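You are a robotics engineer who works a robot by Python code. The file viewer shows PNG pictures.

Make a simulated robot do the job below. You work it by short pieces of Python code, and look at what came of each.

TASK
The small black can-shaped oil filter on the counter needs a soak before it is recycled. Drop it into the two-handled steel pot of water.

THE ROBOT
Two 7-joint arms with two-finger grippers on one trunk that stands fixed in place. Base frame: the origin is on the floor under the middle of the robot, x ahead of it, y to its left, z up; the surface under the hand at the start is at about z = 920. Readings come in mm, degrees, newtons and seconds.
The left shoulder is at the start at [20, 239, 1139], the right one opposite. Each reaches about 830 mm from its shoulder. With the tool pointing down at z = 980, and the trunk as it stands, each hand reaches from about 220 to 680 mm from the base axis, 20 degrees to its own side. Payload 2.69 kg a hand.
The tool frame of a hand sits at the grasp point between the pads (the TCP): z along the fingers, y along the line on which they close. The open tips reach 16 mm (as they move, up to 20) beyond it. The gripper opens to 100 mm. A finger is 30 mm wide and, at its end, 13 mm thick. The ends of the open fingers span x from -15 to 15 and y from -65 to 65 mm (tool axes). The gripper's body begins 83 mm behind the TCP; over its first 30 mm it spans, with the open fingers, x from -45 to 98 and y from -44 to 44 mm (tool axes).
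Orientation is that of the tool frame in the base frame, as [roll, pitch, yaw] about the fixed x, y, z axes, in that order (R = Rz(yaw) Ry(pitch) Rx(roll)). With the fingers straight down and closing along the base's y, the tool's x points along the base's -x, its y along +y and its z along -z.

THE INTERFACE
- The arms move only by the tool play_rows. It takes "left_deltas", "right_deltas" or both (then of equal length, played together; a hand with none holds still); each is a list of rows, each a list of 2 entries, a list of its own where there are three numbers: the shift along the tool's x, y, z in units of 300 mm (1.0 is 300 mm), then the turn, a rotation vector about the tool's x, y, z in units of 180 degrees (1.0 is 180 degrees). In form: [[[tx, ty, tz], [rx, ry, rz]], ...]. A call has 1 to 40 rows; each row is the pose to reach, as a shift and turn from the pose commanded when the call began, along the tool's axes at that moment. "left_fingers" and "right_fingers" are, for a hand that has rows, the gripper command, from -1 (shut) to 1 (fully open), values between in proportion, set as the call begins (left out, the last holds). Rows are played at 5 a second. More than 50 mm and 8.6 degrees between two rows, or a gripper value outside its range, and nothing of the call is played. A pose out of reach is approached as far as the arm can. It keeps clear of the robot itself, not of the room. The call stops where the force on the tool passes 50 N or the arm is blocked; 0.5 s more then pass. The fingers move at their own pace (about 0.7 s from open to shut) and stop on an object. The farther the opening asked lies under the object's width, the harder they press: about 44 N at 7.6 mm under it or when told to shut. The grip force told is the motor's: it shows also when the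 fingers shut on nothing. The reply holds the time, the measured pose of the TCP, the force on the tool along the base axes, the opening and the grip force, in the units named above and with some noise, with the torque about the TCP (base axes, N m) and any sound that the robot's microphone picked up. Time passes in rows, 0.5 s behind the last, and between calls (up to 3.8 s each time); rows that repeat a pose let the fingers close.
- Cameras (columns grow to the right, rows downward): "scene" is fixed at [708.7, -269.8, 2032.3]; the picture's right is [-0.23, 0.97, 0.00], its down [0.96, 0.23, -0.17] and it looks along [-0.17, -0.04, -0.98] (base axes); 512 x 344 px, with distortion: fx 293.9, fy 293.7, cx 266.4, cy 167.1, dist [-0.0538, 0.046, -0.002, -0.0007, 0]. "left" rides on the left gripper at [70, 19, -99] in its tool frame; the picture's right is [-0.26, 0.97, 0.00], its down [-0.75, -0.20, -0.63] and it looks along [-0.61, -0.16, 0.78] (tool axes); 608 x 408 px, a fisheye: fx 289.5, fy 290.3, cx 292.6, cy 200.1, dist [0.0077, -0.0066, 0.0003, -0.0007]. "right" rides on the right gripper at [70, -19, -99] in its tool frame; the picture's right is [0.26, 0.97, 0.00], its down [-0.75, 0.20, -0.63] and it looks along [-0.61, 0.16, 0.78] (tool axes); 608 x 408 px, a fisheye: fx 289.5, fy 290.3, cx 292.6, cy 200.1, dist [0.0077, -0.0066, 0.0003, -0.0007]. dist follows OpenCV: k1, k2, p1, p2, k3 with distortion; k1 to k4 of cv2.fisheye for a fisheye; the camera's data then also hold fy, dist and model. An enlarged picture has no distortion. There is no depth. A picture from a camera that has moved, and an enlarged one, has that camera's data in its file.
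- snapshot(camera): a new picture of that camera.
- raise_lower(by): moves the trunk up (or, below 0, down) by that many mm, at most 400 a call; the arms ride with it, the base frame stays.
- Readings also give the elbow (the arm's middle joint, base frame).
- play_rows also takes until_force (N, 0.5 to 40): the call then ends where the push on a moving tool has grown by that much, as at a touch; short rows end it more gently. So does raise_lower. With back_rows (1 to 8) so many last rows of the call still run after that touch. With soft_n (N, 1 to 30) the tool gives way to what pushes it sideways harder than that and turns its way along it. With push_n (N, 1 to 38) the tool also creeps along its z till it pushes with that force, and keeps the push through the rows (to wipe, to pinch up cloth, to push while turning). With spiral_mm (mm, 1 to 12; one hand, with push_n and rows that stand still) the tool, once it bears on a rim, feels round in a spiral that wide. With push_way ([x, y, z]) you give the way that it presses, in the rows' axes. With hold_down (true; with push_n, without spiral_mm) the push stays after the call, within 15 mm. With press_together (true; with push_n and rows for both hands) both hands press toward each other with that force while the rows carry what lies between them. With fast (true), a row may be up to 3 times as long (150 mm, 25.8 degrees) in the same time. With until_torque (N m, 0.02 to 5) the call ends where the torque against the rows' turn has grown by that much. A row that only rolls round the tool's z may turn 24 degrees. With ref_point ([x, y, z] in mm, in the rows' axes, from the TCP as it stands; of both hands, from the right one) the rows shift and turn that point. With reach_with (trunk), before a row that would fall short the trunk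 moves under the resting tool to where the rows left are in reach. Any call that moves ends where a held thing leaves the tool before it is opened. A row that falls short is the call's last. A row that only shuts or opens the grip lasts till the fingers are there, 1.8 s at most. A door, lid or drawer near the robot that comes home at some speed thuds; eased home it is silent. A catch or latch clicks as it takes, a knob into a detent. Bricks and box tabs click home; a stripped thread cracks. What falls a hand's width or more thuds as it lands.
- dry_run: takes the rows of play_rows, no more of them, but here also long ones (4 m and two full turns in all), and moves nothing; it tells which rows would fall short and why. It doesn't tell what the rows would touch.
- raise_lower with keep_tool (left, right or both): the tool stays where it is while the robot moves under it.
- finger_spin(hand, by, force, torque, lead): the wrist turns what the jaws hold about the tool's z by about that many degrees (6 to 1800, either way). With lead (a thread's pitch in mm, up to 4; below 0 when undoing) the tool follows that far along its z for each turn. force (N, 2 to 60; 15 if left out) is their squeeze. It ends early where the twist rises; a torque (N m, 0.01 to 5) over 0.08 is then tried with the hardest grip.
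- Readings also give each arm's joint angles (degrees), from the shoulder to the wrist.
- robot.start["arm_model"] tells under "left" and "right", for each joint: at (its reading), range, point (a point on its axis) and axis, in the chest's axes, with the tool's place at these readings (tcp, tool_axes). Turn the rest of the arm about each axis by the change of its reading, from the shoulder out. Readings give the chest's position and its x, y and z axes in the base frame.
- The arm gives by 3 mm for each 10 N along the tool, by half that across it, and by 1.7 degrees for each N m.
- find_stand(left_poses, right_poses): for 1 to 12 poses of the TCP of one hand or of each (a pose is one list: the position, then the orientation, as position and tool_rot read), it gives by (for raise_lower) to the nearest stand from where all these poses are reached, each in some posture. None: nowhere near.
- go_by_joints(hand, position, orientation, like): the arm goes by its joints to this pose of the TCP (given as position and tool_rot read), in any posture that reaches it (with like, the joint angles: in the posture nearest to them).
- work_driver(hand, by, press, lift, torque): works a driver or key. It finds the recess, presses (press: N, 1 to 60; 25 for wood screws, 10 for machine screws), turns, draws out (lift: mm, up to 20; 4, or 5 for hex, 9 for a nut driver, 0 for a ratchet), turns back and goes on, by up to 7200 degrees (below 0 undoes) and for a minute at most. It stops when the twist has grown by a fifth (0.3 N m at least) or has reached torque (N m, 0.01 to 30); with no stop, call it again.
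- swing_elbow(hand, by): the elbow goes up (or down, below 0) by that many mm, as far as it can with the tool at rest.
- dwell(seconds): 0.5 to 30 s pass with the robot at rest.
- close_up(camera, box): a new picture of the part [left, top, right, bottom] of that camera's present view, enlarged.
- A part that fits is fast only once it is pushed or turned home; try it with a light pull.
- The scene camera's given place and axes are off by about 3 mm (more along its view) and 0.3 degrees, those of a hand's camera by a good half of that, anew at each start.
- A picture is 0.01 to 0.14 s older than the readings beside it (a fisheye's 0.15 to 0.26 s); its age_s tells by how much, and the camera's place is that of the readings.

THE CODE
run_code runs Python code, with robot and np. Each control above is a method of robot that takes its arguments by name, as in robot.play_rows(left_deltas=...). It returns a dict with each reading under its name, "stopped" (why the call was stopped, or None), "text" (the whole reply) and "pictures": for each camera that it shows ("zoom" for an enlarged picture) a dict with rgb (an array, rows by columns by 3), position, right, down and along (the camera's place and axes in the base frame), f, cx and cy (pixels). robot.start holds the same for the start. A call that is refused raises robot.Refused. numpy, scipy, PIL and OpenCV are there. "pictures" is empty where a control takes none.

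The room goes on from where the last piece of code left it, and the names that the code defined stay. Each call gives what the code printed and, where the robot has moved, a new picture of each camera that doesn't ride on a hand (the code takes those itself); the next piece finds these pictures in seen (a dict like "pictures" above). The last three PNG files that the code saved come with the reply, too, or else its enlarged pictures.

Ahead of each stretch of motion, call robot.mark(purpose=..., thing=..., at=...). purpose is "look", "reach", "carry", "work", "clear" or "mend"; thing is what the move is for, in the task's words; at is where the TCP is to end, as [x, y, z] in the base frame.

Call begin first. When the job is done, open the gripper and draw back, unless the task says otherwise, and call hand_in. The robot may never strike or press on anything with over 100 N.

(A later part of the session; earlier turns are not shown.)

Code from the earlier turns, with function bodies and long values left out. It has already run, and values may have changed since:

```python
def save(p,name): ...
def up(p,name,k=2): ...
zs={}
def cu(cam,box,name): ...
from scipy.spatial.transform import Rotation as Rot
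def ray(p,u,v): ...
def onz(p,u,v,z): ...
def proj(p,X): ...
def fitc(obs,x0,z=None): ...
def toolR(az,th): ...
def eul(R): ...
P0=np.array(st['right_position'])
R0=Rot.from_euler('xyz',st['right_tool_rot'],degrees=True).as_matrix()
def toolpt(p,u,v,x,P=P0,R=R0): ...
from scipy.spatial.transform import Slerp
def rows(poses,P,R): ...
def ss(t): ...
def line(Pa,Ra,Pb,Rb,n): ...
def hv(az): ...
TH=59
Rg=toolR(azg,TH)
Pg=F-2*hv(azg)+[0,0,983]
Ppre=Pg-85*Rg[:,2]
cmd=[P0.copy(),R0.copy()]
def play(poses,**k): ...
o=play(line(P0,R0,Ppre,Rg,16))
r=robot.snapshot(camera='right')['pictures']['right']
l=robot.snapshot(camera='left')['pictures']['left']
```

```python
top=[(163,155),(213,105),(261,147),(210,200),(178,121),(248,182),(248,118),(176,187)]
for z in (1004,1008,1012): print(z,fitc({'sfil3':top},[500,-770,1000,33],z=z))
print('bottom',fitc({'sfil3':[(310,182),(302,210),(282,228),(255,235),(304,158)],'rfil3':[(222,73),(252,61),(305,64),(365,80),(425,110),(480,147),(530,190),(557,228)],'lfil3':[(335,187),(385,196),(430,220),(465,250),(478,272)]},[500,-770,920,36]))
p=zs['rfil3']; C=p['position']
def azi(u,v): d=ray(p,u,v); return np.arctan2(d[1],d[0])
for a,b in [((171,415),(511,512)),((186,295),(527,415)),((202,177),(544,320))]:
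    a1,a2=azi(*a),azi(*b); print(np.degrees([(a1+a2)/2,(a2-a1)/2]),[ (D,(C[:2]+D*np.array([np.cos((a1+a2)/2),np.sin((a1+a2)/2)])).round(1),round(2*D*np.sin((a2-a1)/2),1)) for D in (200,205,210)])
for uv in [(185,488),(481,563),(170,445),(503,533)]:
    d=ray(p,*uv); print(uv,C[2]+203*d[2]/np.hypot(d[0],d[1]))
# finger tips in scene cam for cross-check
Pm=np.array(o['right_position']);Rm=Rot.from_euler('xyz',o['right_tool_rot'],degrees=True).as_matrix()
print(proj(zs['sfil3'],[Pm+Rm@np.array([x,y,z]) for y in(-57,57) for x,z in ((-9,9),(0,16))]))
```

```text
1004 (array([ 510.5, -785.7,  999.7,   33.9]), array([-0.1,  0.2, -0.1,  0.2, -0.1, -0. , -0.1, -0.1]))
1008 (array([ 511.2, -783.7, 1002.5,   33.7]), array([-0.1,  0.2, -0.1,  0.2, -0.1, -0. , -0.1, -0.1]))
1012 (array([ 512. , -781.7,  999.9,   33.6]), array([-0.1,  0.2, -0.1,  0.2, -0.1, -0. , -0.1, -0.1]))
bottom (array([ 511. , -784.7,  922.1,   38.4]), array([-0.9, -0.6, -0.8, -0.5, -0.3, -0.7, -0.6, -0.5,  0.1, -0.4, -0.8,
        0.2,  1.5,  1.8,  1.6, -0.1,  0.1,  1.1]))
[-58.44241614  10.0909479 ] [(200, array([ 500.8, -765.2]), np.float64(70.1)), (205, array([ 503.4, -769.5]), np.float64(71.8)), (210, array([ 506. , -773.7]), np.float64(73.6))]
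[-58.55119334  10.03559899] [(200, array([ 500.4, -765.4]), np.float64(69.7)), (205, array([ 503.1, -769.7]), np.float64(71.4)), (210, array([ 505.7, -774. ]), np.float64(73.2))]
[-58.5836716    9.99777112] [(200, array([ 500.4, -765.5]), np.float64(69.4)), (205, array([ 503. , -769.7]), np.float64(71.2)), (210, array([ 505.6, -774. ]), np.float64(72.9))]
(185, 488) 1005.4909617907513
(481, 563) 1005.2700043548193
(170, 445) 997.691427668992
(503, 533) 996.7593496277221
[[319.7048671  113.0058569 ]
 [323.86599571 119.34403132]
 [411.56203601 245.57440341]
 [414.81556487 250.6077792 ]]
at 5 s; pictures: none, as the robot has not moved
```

```python
def sync(o): cmd[0]=np.array(o['right_position']);cmd[1]=Rot.from_euler('xyz',o['right_tool_rot'],degrees=True).as_matrix()
sync(o)
F=np.array([510.5,-782,0]); azg=-49
Rg=toolR(azg,TH); Pg=F-2*hv(azg)+[0,0,982]; Ppre=Pg-82*Rg[:,2]
path=line(cmd[0],cmd[1],Ppre,Rg,5)
d=robot.dry_run(right_deltas=rows(path+[(Pg,Rg),(Pg+[0,0,60],Rg)],*cmd)); print(d['text'])
if 'every row is in reach' in d['text']:
    robot.mark(purpose='reach',thing='oil filter',at=Pg.round(0).tolist())
    o=play(path); print(Ppre,eul(Rg))
    r=robot.snapshot(camera='right')['pictures']['right']; up(r,'r.png')
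    cu('scene',[105,103,195,168],'sfil4');cu('right',[205,0,385,160],'rfil4')
```

```text
every row is in reach
time: 6.0
left_position: [430.2, -44.7, 1286.6]
left_tool_rot: [179.8, -0.2, -179.9]
left_contact_force: [0.2, 0.1, -0.6]
left_torque: [0.01, 0.01, 0.02]
left_gripper_width: 100.1
left_finger_force: 0.1
left_joint angles: [151.4, -16.2, 38.5, 43.2, -7.0, -104.2, 39.2]
left_elbow: [187.6, 130.3, 1396.7]
right_position: [465.8, -727.0, 1027.1]
right_tool_rot: [179.4, 59.2, 130.5]
right_contact_force: [-0.2, 0.2, 0.5]
right_torque: [-0.01, -0.02, 0.02]
right_gripper_width: 100.0
right_finger_force: 0.0
right_joint angles: [153.8, 42.1, -31.9, 92.4, 21.5, 20.7, -33.4]
right_elbow: [143.8, -463.5, 1330.0]
right joints allow a turn about the tool's z of: [280.0, -350.0]
trunk travel left (down, up): [-366.0, 324.0]
chest position: [19.4, 0.4, 1139.7]
chest axes: [[0.9999, 0.0001, -0.0172], [-0.0001, 1.0, 0.0001], [0.0172, -0.0001, 0.9999]]
[ 463.07498949 -727.4437662  1024.23312214] [180.0, 59.00000000000002, 131.0]
sfil4 5.26 times; it has an f, cx and cy of its own (346, 512, 3) {'position': array([ 708.7, -269.8, 2032.3]), 'right': array([-0.2302,  0.9731,  0.    ]), 'down': array([ 0.9585,  0.2268, -0.1727]), 'along': array([-0.168 , -0.0398, -0.985 ]), 'f': 1544.5, 'cx': 872.8, 'cy': 339.7, 'age_s': 0.082}
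rfil4 2.72 times; it has an f, cx and cy of its own (608, 608, 3) {'position': array([ 372.8, -648.5, 1018.1]), 'right': array([ 0.6432,  0.7346, -0.2159]), 'down': array([0.0432, 0.2468, 0.9681]), 'along': array([ 0.7645, -0.632 ,  0.127 ]), 'f': 786.4, 'cx': 294.9, 'cy': 696.4, 'age_s': 0.19}
at 6 s; pictures: scene, r.png, sfil4.png, rfil4.png
```

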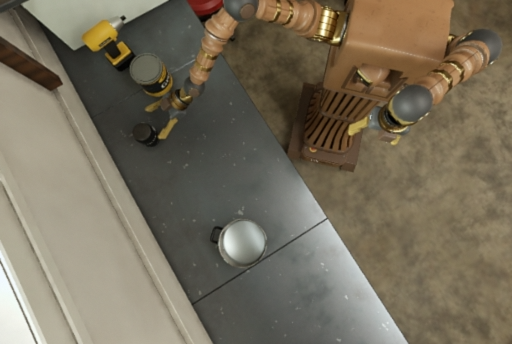

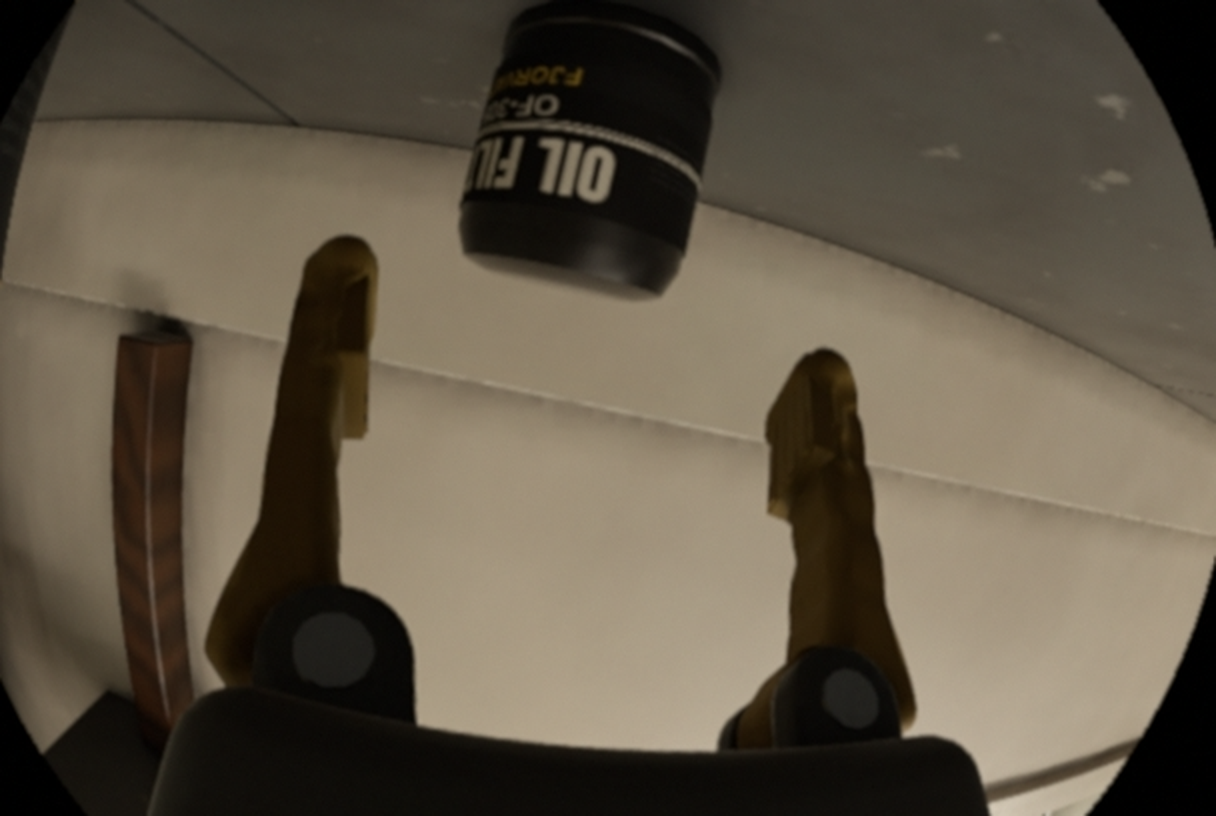

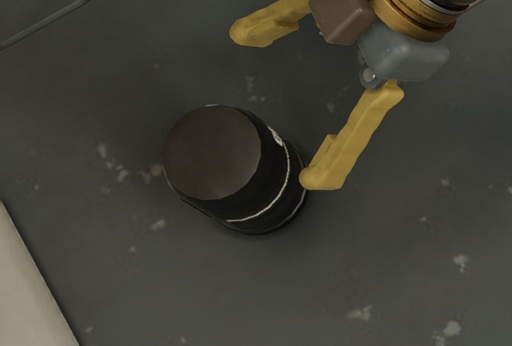

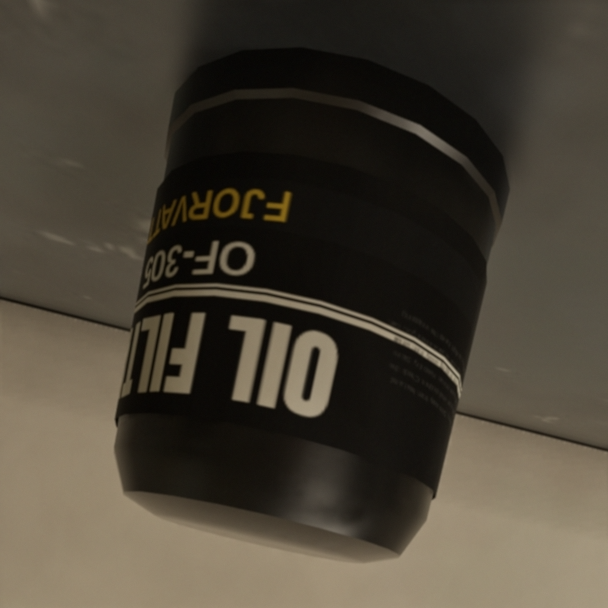

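```python
C1=C.copy(); b1=np.radians(-58.5); h1=np.radians(10.05)
p=zs['rfil4']; C=p['position']
bs=[]
for a,b in [((117,420),(435,497)),((136,303),(461,392)),((160,187),(487,262))]:
    a1,a2=azi(*a),azi(*b); bs.append([(a1+a2)/2,(a2-a1)/2]); print(np.degrees(bs[-1]))
b2,h2=np.mean(bs,0)
u1=np.array([np.cos(b1),np.sin(b1)]);u2=np.array([np.cos(b2),np.sin(b2)])
t=np.linalg.solve(np.c_[u1,-u2],C[:2]-C1[:2]); print(t,C1[:2]+t[0]*u1,2*t[0]*np.sin(h1),2*t[1]*np.sin(h2))
for dia in (75,76,77): print(dia,C[:2]+u2*dia/2/np.sin(h2))
print(fitc({'rfil4':[(178,90),(203,66),(245,51),(300,47),(365,58),(425,82),(473,117),(503,157)]},[500,-770,920,36],z=920))
```

```text
[-44.34502784  11.34809629]
[-44.39614229  11.46300541]
[-44.48049037  11.21759863]
[224.51055439 196.82179745] [ 513.40644243 -786.22671599] 78.35755936867386 77.42194926140914
75 [ 509.0079266 -781.9182851]
76 [ 510.82403229 -783.69719557]
77 [ 512.64013798 -785.47610603]
(array([ 514.6, -787.2,  920. ,   39.3]), array([ 0.2, -0.1, -0.2,  0. ,  0.1,  0.2, -0.1, -0. ]))
at 6 s; pictures: none, as the robot has not moved
```

```python
sync(o)
F=np.array([512,-784.8,0]); Pg=F-2*hv(azg)+[0,0,981]
robot.mark(purpose='reach',thing='oil filter',at=Pg.round(0).tolist())
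o=play(line(cmd[0],cmd[1],Pg,Rg,6)); print(Pg)
err=np.array(o['right_position'])-Pg
pz=robot.close_up(camera='scene',box=[105,103,195,168])['pictures']['zoom']; save(pz,'pre.png')
dif=np.abs(pz['rgb'][150:205,150:215].astype(float)-zs['sfil4']['rgb'][150:205,150:215]).mean(); print('dif',dif)
if not o['stopped'] and np.linalg.norm(err)<5 and np.linalg.norm(o['right_contact_force'])<4 and dif<7:
    o=play([(Pg,Rg)],right_fingers=-1)
r=robot.snapshot(camera='right')['pictures']['right']; up(r,'r.png')
cu('scene',[105,103,195,168],'sfil5');cu('left',[0,170,65,235],'lfil5');
```

```text
time: 8.0
left_position: [430.2, -44.8, 1286.5]
left_tool_rot: [179.8, -0.2, -179.9]
left_contact_force: [0.3, 0.3, -0.4]
left_torque: [0.0, 0.03, 0.0]
left_gripper_width: 100.1
left_finger_force: 0.1
left_joint angles: [151.4, -16.2, 38.5, 43.2, -7.0, -104.2, 39.2]
left_elbow: [187.6, 130.3, 1396.7]
right_position: [507.7, -784.4, 979.2]
right_tool_rot: [-179.8, 59.0, 130.8]
right_contact_force: [0.5, 0.4, -0.4]
right_torque: [0.0, -0.02, 0.0]
right_gripper_width: 100.0
right_finger_force: 0.0
right_joint angles: [132.5, 47.6, -21.5, 68.4, 24.0, 11.5, -33.1]
right_elbow: [193.2, -485.1, 1260.9]
right joints allow a turn about the tool's z of: [280.0, -350.0]
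trunk travel left (down, up): [-366.0, 324.0]
chest position: [19.5, 0.4, 1139.7]
chest axes: [[0.9999, 0.0001, -0.0173], [-0.0001, 1.0, 0.0001], [0.0173, -0.0001, 0.9999]]
[ 510.68788194 -783.29058084  981.        ]
dif 0.8415850815850816
time: 9.4
left_position: [430.3, -44.8, 1286.5]
left_tool_rot: [179.8, -0.2, -179.9]
left_contact_force: [0.2, 0.1, -0.2]
left_mean force: [-0.18, -0.07, 0.1]
left_torque: [0.04, -0.01, -0.01]
left_gripper_width: 100.1
left_finger_force: 0.0
left_joint angles: [151.4, -16.2, 38.5, 43.2, -7.0, -104.2, 39.2]
left_elbow: [187.6, 130.3, 1396.7]
right_position: [508.1, -783.0, 979.7]
right_tool_rot: [-179.8, 58.7, 130.9]
right_contact_force: [0.6, 0.2, 0.6]
right_mean force: [0.22, 0.01, -0.22]
right_torque: [-0.09, -0.02, -0.02]
right_gripper_width: 78.7
right_finger_force: 43.5
right_joint angles: [132.4, 47.4, -21.5, 68.3, 24.0, 11.2, -33.0]
right_elbow: [195.2, -486.0, 1259.4]
right joints allow a turn about the tool's z of: [280.0, -350.0]
trunk travel left (down, up): [-366.0, 324.0]
chest position: [19.5, 0.4, 1139.7]
chest axes: [[0.9998, 0.0, -0.0173], [0.0, 1.0, 0.0002], [0.0173, -0.0002, 0.9998]]
sfil5 5.26 times; it has an f, cx and cy of its own (346, 512, 3) {'position': array([ 708.7, -269.8, 2032.3]), 'right': array([-0.2302,  0.9731,  0.    ]), 'down': array([ 0.9585,  0.2268, -0.1727]), 'along': array([-0.168 , -0.0398, -0.985 ]), 'f': 1544.5, 'cx': 872.8, 'cy': 339.7, 'age_s': 0.057}
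lfil5 3.45 times; it has an f, cx and cy of its own (608, 608, 3) {'position': array([ 362.3,  -25.9, 1385.5]), 'right': array([0.2585, 0.966 , 0.0014]), 'down': array([ 0.7516, -0.2021,  0.6279]), 'along': array([ 0.6069, -0.1612, -0.7783]), 'f': 998.2, 'cx': 1604.4, 'cy': 290.5, 'age_s': 0.22}
at 9 s; pictures: scene, r.png, sfil5.png, lfil5.png
```

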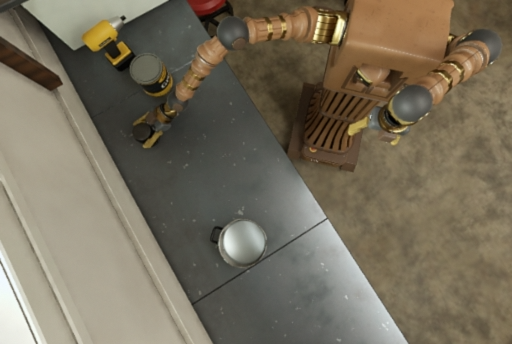

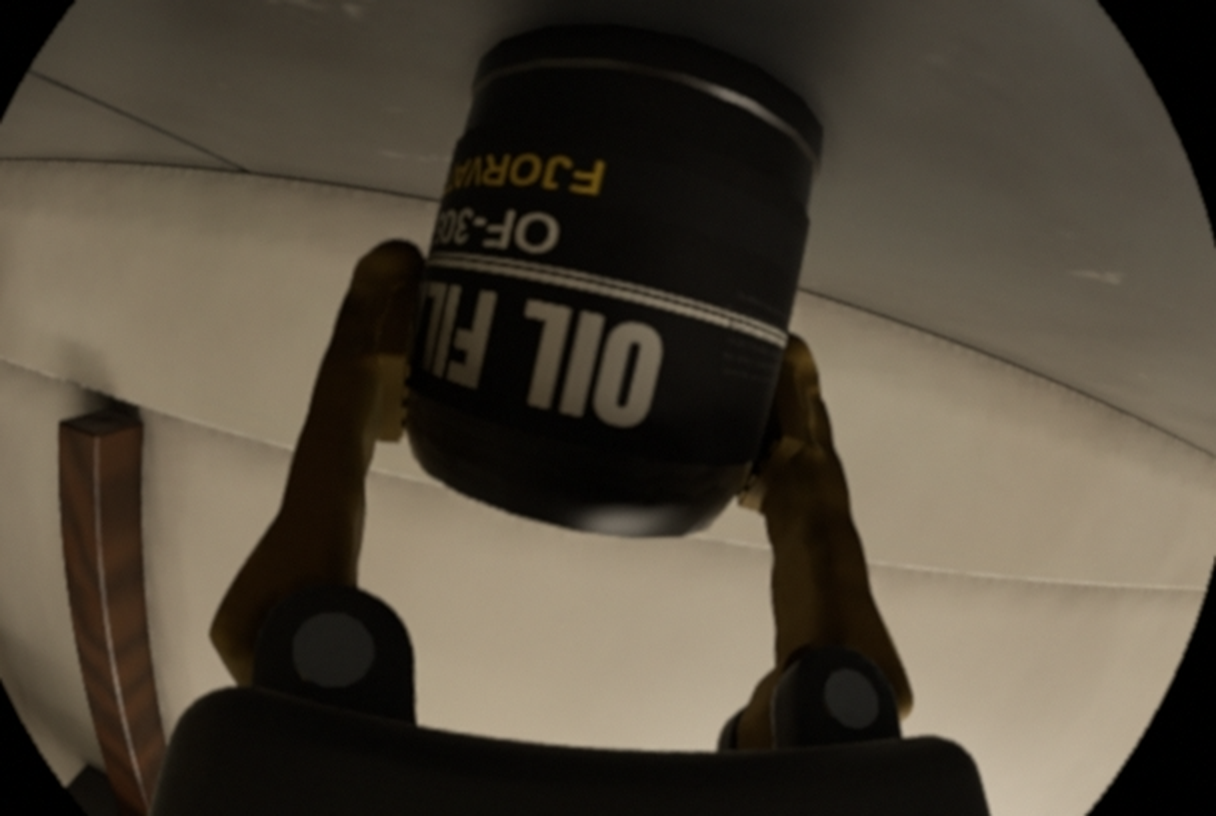

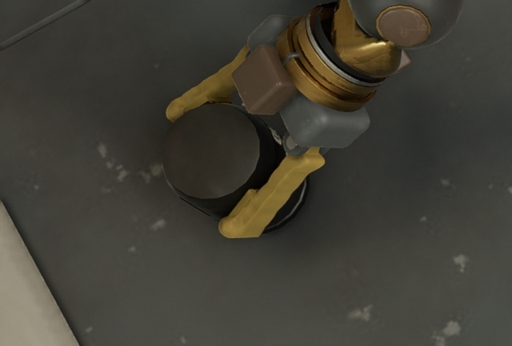

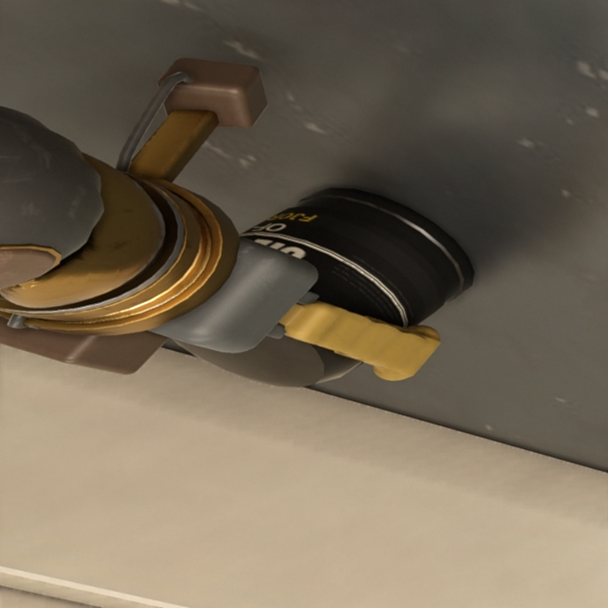

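```python
r_grip=r
sync(o)
S=np.array([20,-239,0.]); Pa=cmd[0].copy(); Ra=cmd[1].copy()
Pab=np.array([779,-325,1095.]); Rp=toolR(-6.5,61.5)
def pol(P): d=P-S; return np.hypot(d[0],d[1]),np.degrees(np.arctan2(d[1],d[0]))
(r0,a0),(r1,a1)=pol(Pa),pol(Pab); sl=Slerp([0,1],Rot.from_matrix([Ra,Rp]))
N=26; path=[]
for k in range(1,N+1):
    u=ss(np.clip((k-2)/(N-2),0,1)); w=ss(min(1,k/12))
    path.append((S+(r0+(r1-r0)*u)*hv(a0+(a1-a0)*u)+[0,0,Pa[2]+(Pab[2]-Pa[2])*w],sl(u).as_matrix()))
d=robot.dry_run(right_deltas=rows(path+[(Pab-[0,0,40],Rp),(Pab-[0,0,85],Rp)],*cmd)); print(d['text'])
if 'every row is in reach' in d['text']:
    robot.mark(purpose='carry',thing='oil filter into the steel pot of water',at=[780,-325,1012])
    o=play(path)
    r=robot.snapshot(camera='right')['pictures']['right']; up(r,'r.png')
    cu('scene',[190,205,290,280],'spot6');cu('left',[150,200,280,330],'lpot6');
```

```text
every row is in reach
time: 15.0
left_position: [430.6, -44.8, 1286.4]
left_tool_rot: [179.8, -0.2, -179.9]
left_contact_force: [-0.6, 0.0, -0.1]
left_torque: [-0.01, 0.02, 0.0]
left_gripper_width: 100.1
left_finger_force: 0.1
left_joint angles: [151.4, -16.2, 38.6, 43.2, -7.0, -104.1, 39.2]
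left_elbow: [182.3, 131.5, 1393.2]
right_position: [779.4, -325.5, 1092.8]
right_tool_rot: [-179.9, 61.0, 173.4]
right_contact_force: [-0.4, -0.1, -3.3]
right_torque: [0.02, -0.03, 0.0]
right_gripper_width: 78.7
right_finger_force: 43.6
right_joint angles: [125.0, 3.9, -6.5, 59.8, 28.7, -3.5, -25.9]
right_elbow: [302.1, -266.4, 1300.0]
right joints allow a turn about the tool's z of: [220.0, -220.0]
trunk travel left (down, up): [-366.0, 324.0]
chest position: [20.0, 0.4, 1139.7]
chest axes: [[0.9998, 0.0, -0.0178], [0.0, 1.0, 0.0002], [0.0178, -0.0002, 0.9998]]
spot6 4.53 times; it has an f, cx and cy of its own (346, 512, 3) {'position': array([ 708.7, -269.8, 2032.3]), 'right': array([-0.2302,  0.9731,  0.    ]), 'down': array([ 0.9585,  0.2268, -0.1727]), 'along': array([-0.168 , -0.0398, -0.985 ]), 'f': 1329.9, 'cx': 376.7, 'cy': -171.9, 'age_s': 0.111}
lpot6 3.92 times; it has an f, cx and cy of its own (608, 608, 3) {'position': array([ 362.7,  -25.9, 1385.4]), 'right': array([0.2585, 0.966 , 0.0014]), 'down': array([ 0.7518, -0.2021,  0.6277]), 'along': array([ 0.6066, -0.1611, -0.7785]), 'f': 1135.0, 'cx': 657.4, 'cy': 5.4, 'age_s': 0.207}
at 15 s; pictures: scene, r.png, spot6.png, lpot6.png
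```

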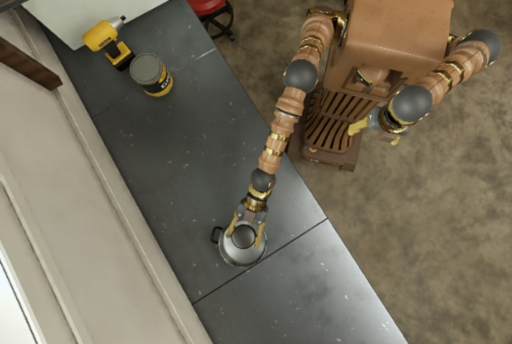

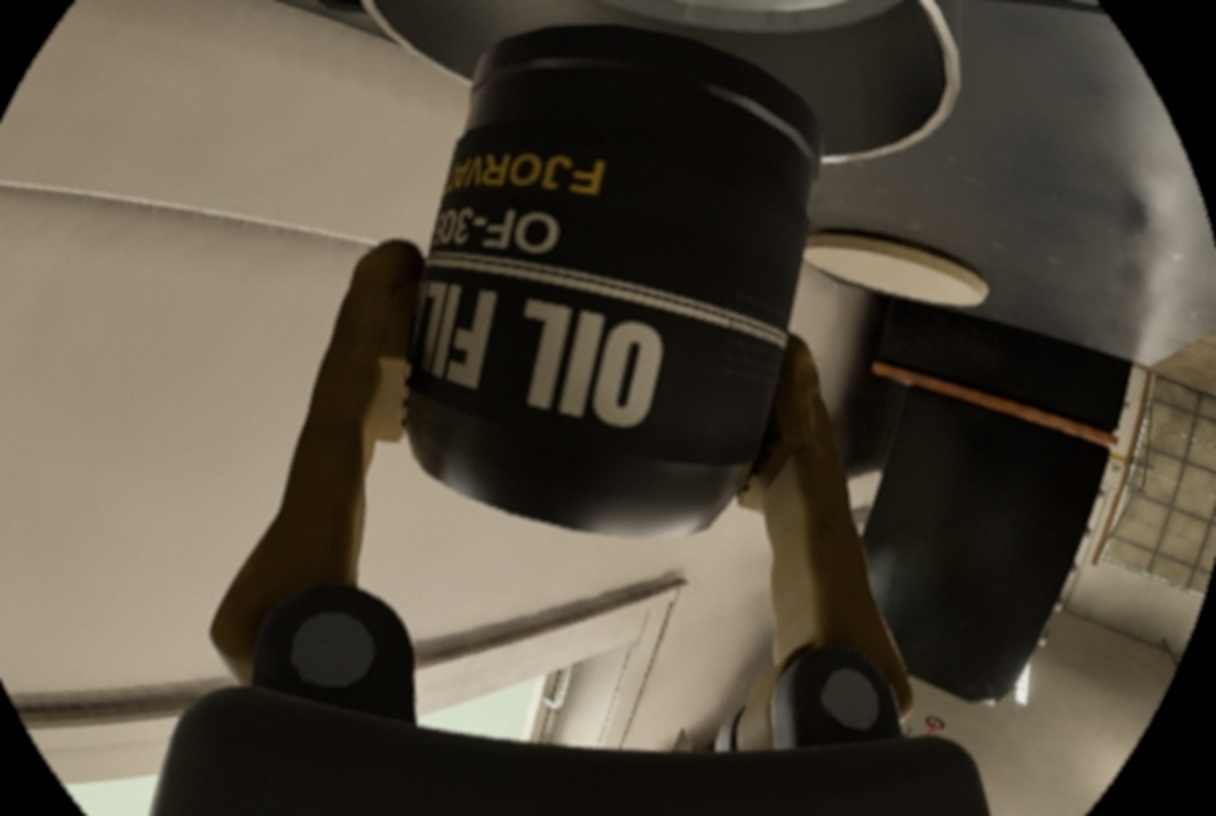

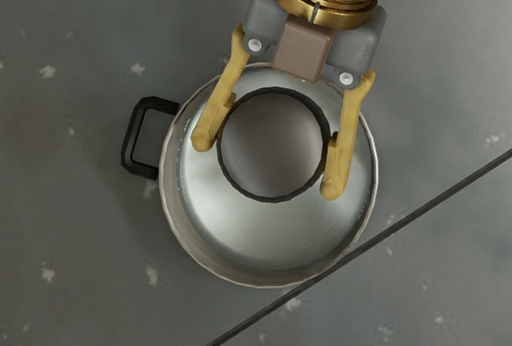

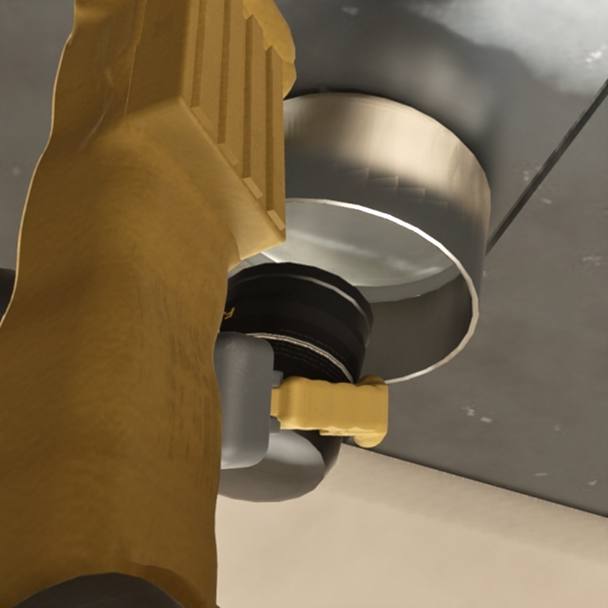

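```python
rim=[(160,175),(268,63),(379,175),(270,288),(190,99),(346,95),(348,253),(193,254)]
print('rim scene',fitc({'spot6':rim},[800,-340,1020,80],z=1007))
print('filter scene',fitc({'spot6':[(217,144),(274,87),(331,144),(274,203),(233,104),(315,104),(315,185),(233,185)]},[780,-325,1020,38],z=1105))
zs['rfull']=r
hp=[(368/2,4/2),(400/2,41/2),(440/2,68/2),(835/2,159/2),(880/2,152/2),(925/2,130/2),(952/2,80/2),(930/2,5/2)]
print('rim all',fitc({'spot6':rim,'rfull':hp},[800,-340,1020,80]))
print('rim hand',fitc({'rfull':hp},[800,-340,1020,80],z=1007))
Pm=np.array(o['right_position']);Rm=Rot.from_euler('xyz',o['right_tool_rot'],degrees=True).as_matrix()
for uv in [(192,142),(205,110),(230,62),(234,35),(344,192),(353,150),(360,105),(375,80)]: print(uv,toolpt(zs['spot6'],*uv,0,Pm,Rm))
for uv in [(385,380),(370,375),(350,383),(320,379),(290,376)]: 
    p=zs['lpot6']; oo=Rm.T@(p['position']-Pm); dd=Rm.T@ray(p,*uv); print(uv,(oo+dd*(46-oo[1])/dd[1]).round(1))
for th,x in ((61.5,783),(61.5,786),(61.5,790),(64,788),(64,792),(59,782),(59,786)):
    Rq=toolR(-6.5,th); print(th,x,robot.dry_run(right_deltas=rows(line(cmd[0],cmd[1],[x,-328,1005],Rq,8),*cmd))['text'])
```

```text
rim scene (array([ 807.8, -328.7, 1020. ,   81.6]), array([ 0.5, -0. ,  0.2,  0.3,  0.4, -0.6,  0.3, -1.1]))
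filter scene (array([ 778.9, -324.9, -305.1,   38.6]), array([ 0.1, -0.4,  0.1, -0. ,  0.4, -0.1,  0.2, -0.3]))
rim all (array([ 808.3, -327.8, 1005.5,   81.4]), array([ 1.7,  0.9, -0.3,  0.1,  1.7, -0.4, -0.3, -0.5, -1.8, -1.1, -0.5,
        1.3,  0.8, -0.3, -0.8, -0.7]))
rim hand (array([ 806.7, -326.9, 1040.8,   79.1]), array([-0.2,  0. ,  0.1,  0.3,  0.1, -0.5, -0.2,  0.5]))
(192, 142) [  0.  -54.9  22.2]
(205, 110) [  0.  -52.9  -5.8]
(230, 62) [  0.  -46.3 -48.2]
(234, 35) [  0.  -49.2 -68.8]
(344, 192) [-0.  56.3 16.7]
(353, 150) [  0.   52.3 -17.3]
(360, 105) [  0.   46.4 -52.1]
(375, 80) [  0.   50.2 -74. ]
(385, 380) [13.1 46.  30.2]
(370, 375) [14.1 46.   9.5]
(350, 383) [  9.   46.  -15.4]
(320, 379) [  8.5  46.  -49.4]
(290, 376) [  7.8  46.  -79.5]
61.5 783 every row is in reach
61.5 786 every row is in reach
61.5 790 every row is in reach
64 788 every row is in reach
64 792 every row is in reach
59 782 every row is in reach
59 786 every row is in reach
at 15 s; pictures: scene
```

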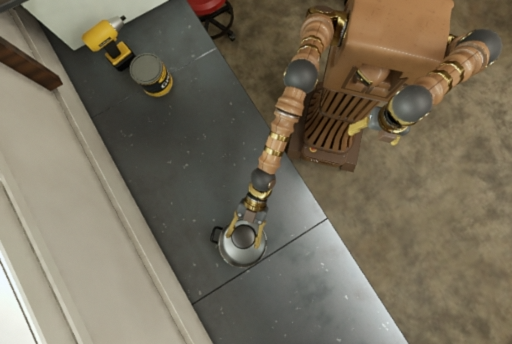

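```python
sync(o)
Pp=np.array([790,-326.5,1003.]); Rp=toolR(-6.5,61)
path=[]; sl=Slerp([0,1],Rot.from_matrix([cmd[1],Rp])); N=19
for k in range(1,N+1):
    u=ss(min(1,k/9)); P=cmd[0]+(Pp-cmd[0])*np.array([u,u,k/N]); path.append((P,sl(u).as_matrix()))
robot.mark(purpose='carry',thing='oil filter into the steel pot of water',at=Pp.round(0).tolist())
o=play(path,until_force=3.0)
r=robot.snapshot(camera='right')['pictures']['right']; up(r,'r.png')
cu('scene',[190,205,290,280],'spot7');cu('left',[170,205,270,305],'lpot7');
```

```text
time: 19.3
left_position: [430.5, -44.9, 1286.4]
left_tool_rot: [179.8, -0.2, -179.9]
left_contact_force: [-1.2, -1.6, 0.4]
left_torque: [0.0, -0.01, 0.0]
left_gripper_width: 100.1
left_finger_force: 0.0
left_joint angles: [151.4, -16.2, 38.6, 43.3, -7.0, -104.1, 39.2]
left_elbow: [182.3, 131.5, 1393.2]
right_position: [791.4, -327.6, 1003.3]
right_tool_rot: [179.9, 61.1, 173.4]
right_contact_force: [-0.5, -0.8, -2.6]
right_torque: [0.0, -0.03, -0.02]
right_gripper_width: 78.7
right_finger_force: 43.3
right_joint angles: [114.0, 7.9, 0.9, 54.9, 24.9, 3.7, -28.4]
right_elbow: [322.9, -283.3, 1243.6]
right joints allow a turn about the tool's z of: [240.0, -240.0]
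trunk travel left (down, up): [-366.0, 324.0]
chest position: [19.9, 0.3, 1139.7]
chest axes: [[0.9998, 0.0, -0.0177], [0.0, 1.0, 0.0002], [0.0177, -0.0002, 0.9998]]
spot7 4.53 times; it has an f, cx and cy of its own (346, 512, 3) {'position': array([ 708.7, -269.8, 2032.3]), 'right': array([-0.2302,  0.9731,  0.    ]), 'down': array([ 0.9585,  0.2268, -0.1727]), 'along': array([-0.168 , -0.0398, -0.985 ]), 'f': 1329.9, 'cx': 376.7, 'cy': -171.9, 'age_s': 0.085}
lpot7 5.33 times; it has an f, cx and cy of its own (608, 608, 3) {'position': array([ 362.5,  -26. , 1385.5]), 'right': array([0.2585, 0.966 , 0.0013]), 'down': array([ 0.7517, -0.2021,  0.6278]), 'along': array([ 0.6067, -0.1612, -0.7784]), 'f': 1542.4, 'cx': 728.7, 'cy': -20.4, 'age_s': 0.215}
at 19 s; pictures: scene, r.png, spot7.png, lpot7.png
```

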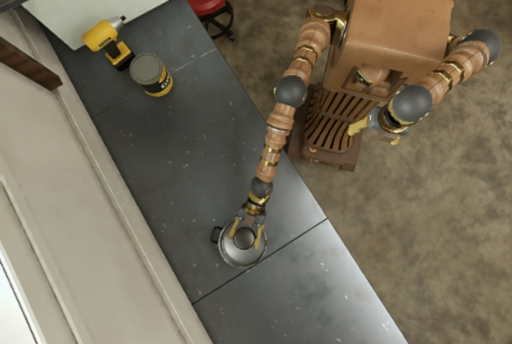

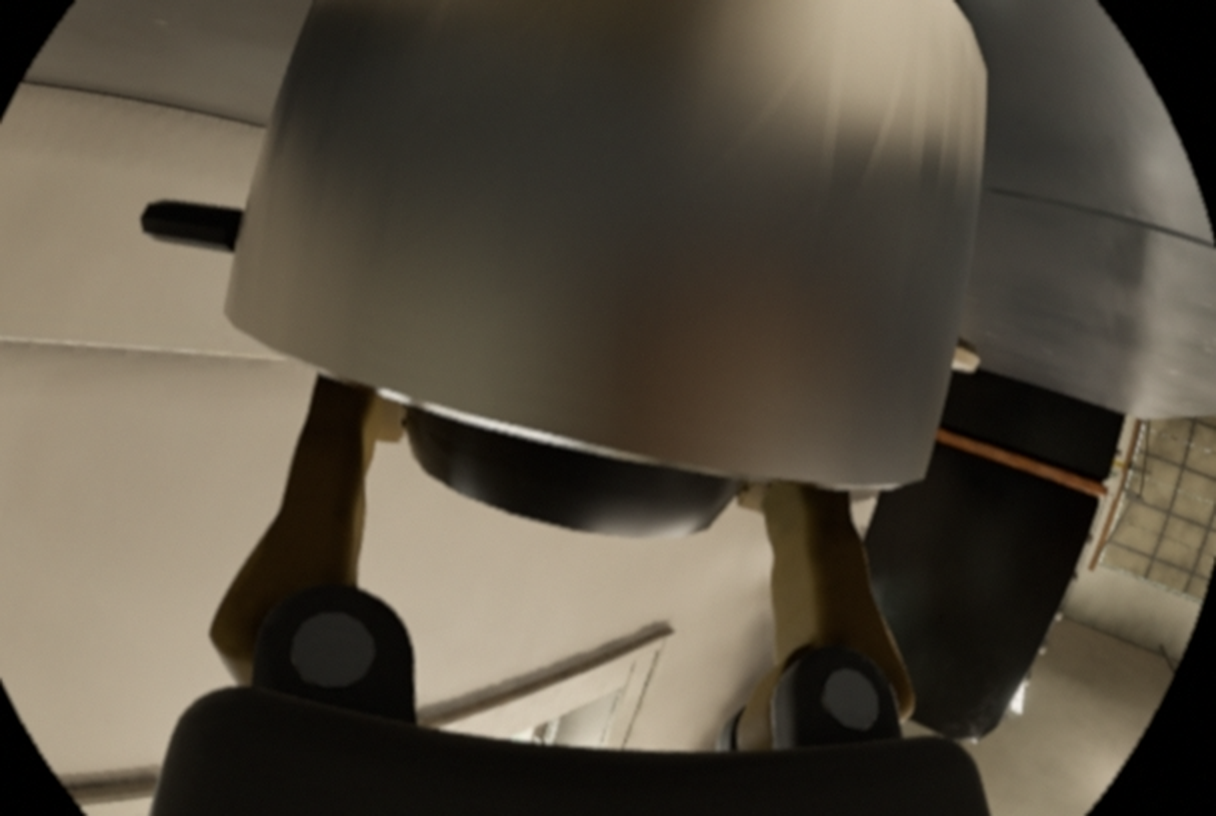

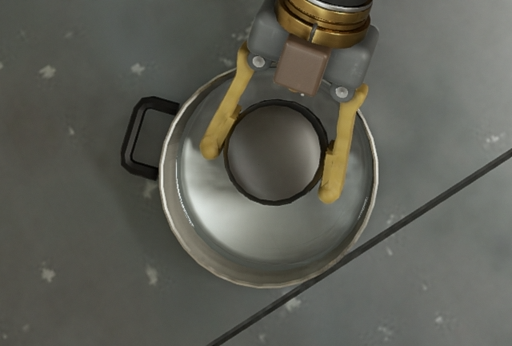

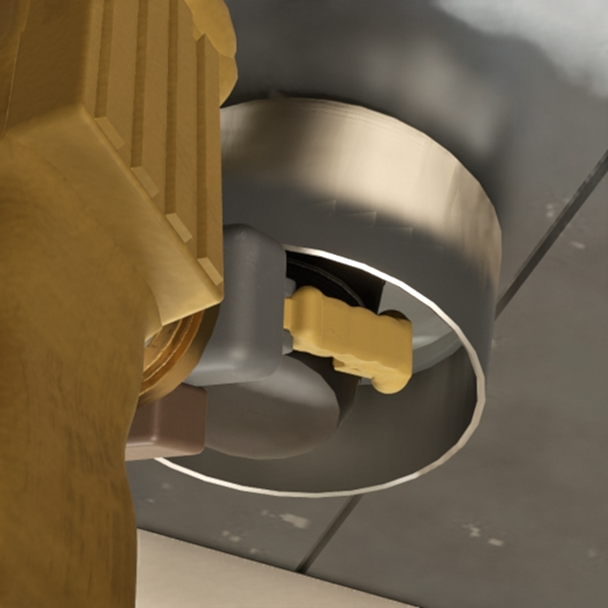

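```python
Pend=np.array([640,-318,1150.])
robot.mark(purpose='clear',thing='oil filter',at=Pend.tolist())
o=play([(cmd[0],cmd[1])],right_fingers=0.88)
if o['right_gripper_width']>88 and o['right_finger_force']<5:
    A=cmd[0].copy(); B=A+np.array([-12,1,105]); N=12; Re=toolR(-6.5,52); sl=Slerp([0,1],Rot.from_matrix([cmd[1],Re]))
    path=[]
    for k in range(1,N+1):
        u=ss(k/N); path.append(((1-u)**2*A+2*u*(1-u)*B+u*u*Pend,sl(u*u).as_matrix()))
    o=play(path)
r=robot.snapshot(camera='right')['pictures']['right']; up(r,'r.png')
cu('scene',[190,205,290,280],'spot8');cu('left',[170,205,270,305],'lpot8');
```

```text
time: 20.1
left_position: [430.2, -44.7, 1286.5]
left_tool_rot: [179.8, -0.2, -179.9]
left_contact_force: [0.2, 0.7, 1.0]
left_mean force: [0.17, -0.14, -0.51]
left_torque: [0.02, -0.01, 0.0]
left_gripper_width: 100.1
left_finger_force: 0.2
left_joint angles: [151.4, -16.2, 38.6, 43.3, -7.0, -104.1, 39.2]
left_elbow: [182.3, 131.5, 1393.2]
right_position: [791.1, -327.3, 1003.2]
right_tool_rot: [-179.2, 61.3, 174.1]
right_contact_force: [-0.5, 0.5, 0.7]
right_mean force: [0.04, 0.12, -0.82]
right_torque: [0.01, 0.0, 0.02]
right_gripper_width: 93.3
right_finger_force: 0.0
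right_joint angles: [113.9, 7.5, 0.4, 55.0, 25.0, 4.0, -28.2]
right_elbow: [321.1, -280.4, 1241.7]
right joints allow a turn about the tool's z of: [240.0, -240.0]
trunk travel left (down, up): [-366.0, 324.0]
chest position: [19.6, 0.5, 1139.8]
chest axes: [[0.9998, 0.0, -0.0174], [0.0, 1.0, 0.0], [0.0174, 0.0, 0.9998]]
time: 22.9
left_position: [430.2, -44.7, 1286.5]
left_tool_rot: [179.8, -0.2, -179.9]
left_contact_force: [0.1, -0.7, 0.4]
left_torque: [0.01, -0.01, 0.01]
left_gripper_width: 100.1
left_finger_force: 0.0
left_joint angles: [151.4, -16.2, 38.5, 43.1, -7.0, -104.2, 39.2]
left_elbow: [189.3, 132.2, 1393.9]
right_position: [640.1, -316.3, 1151.0]
right_tool_rot: [-179.6, 52.5, 173.9]
right_contact_force: [-0.2, -0.4, -0.2]
right_torque: [0.0, -0.01, -0.02]
right_gripper_width: 93.3
right_finger_force: 0.1
right_joint angles: [153.3, 1.5, -8.8, 94.9, 32.9, -5.9, -32.1]
right_elbow: [192.2, -251.6, 1413.8]
right joints allow a turn about the tool's z of: [230.0, -230.0]
trunk travel left (down, up): [-366.0, 324.0]
chest position: [19.5, 0.5, 1139.6]
chest axes: [[0.9999, 0.0, -0.0173], [0.0, 1.0, 0.0001], [0.0173, -0.0001, 0.9999]]
spot8 4.53 times; it has an f, cx and cy of its own (346, 512, 3) {'position': array([ 708.7, -269.8, 2032.3]), 'right': array([-0.2302,  0.9731,  0.    ]), 'down': array([ 0.9585,  0.2268, -0.1727]), 'along': array([-0.168 , -0.0398, -0.985 ]), 'f': 1329.9, 'cx': 376.7, 'cy': -171.9, 'age_s': 0.06}
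lpot8 5.33 times; it has an f, cx and cy of its own (608, 608, 3) {'position': array([ 362.2,  -25.8, 1385.5]), 'right': array([0.2585, 0.966 , 0.0014]), 'down': array([ 0.7517, -0.2022,  0.6279]), 'along': array([ 0.6068, -0.1612, -0.7783]), 'f': 1542.4, 'cx': 728.7, 'cy': -20.4, 'age_s': 0.223}
at 23 s; pictures: scene, r.png, spot8.png, lpot8.png
```

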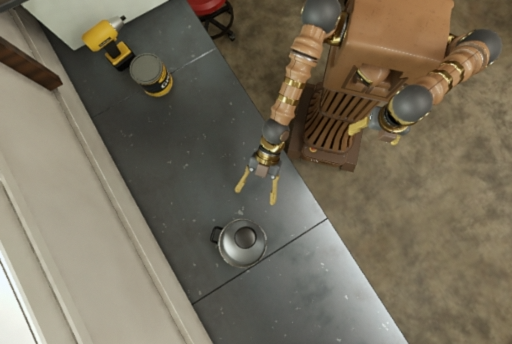

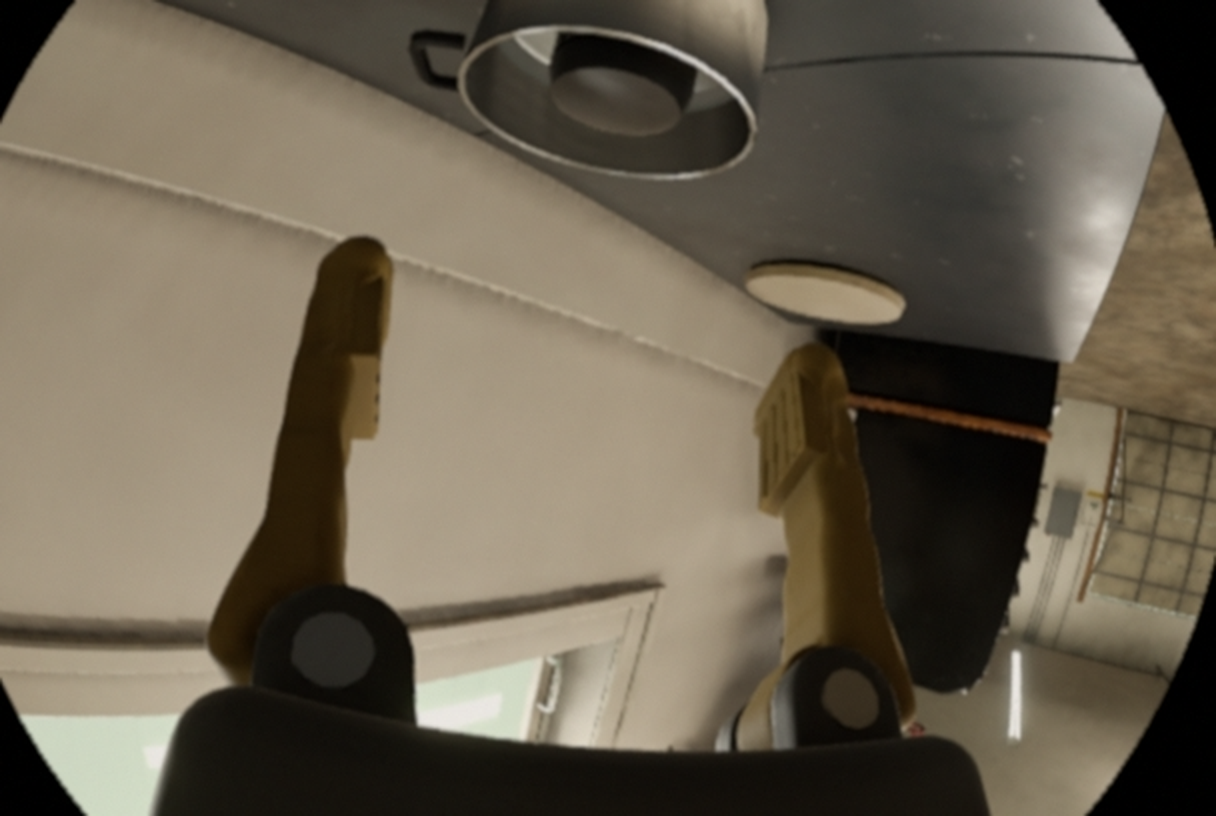

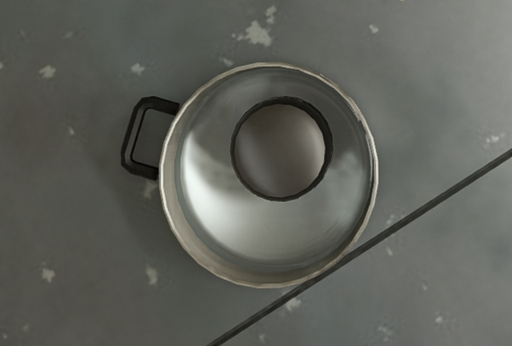

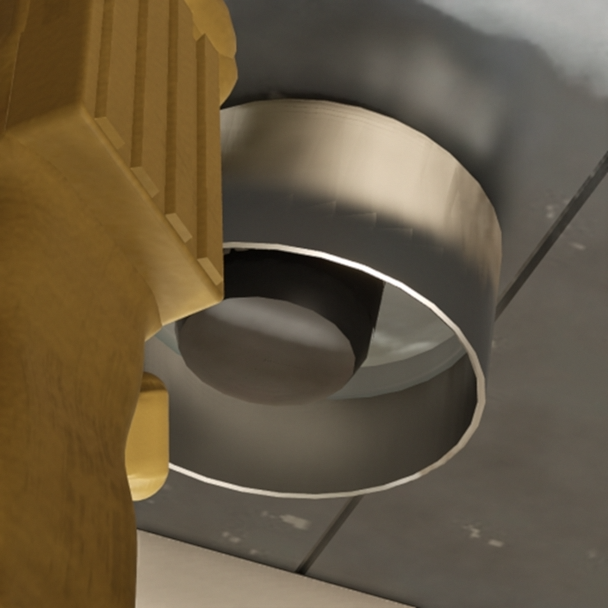

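Request:
hand_in()

```text
Handed in.
```

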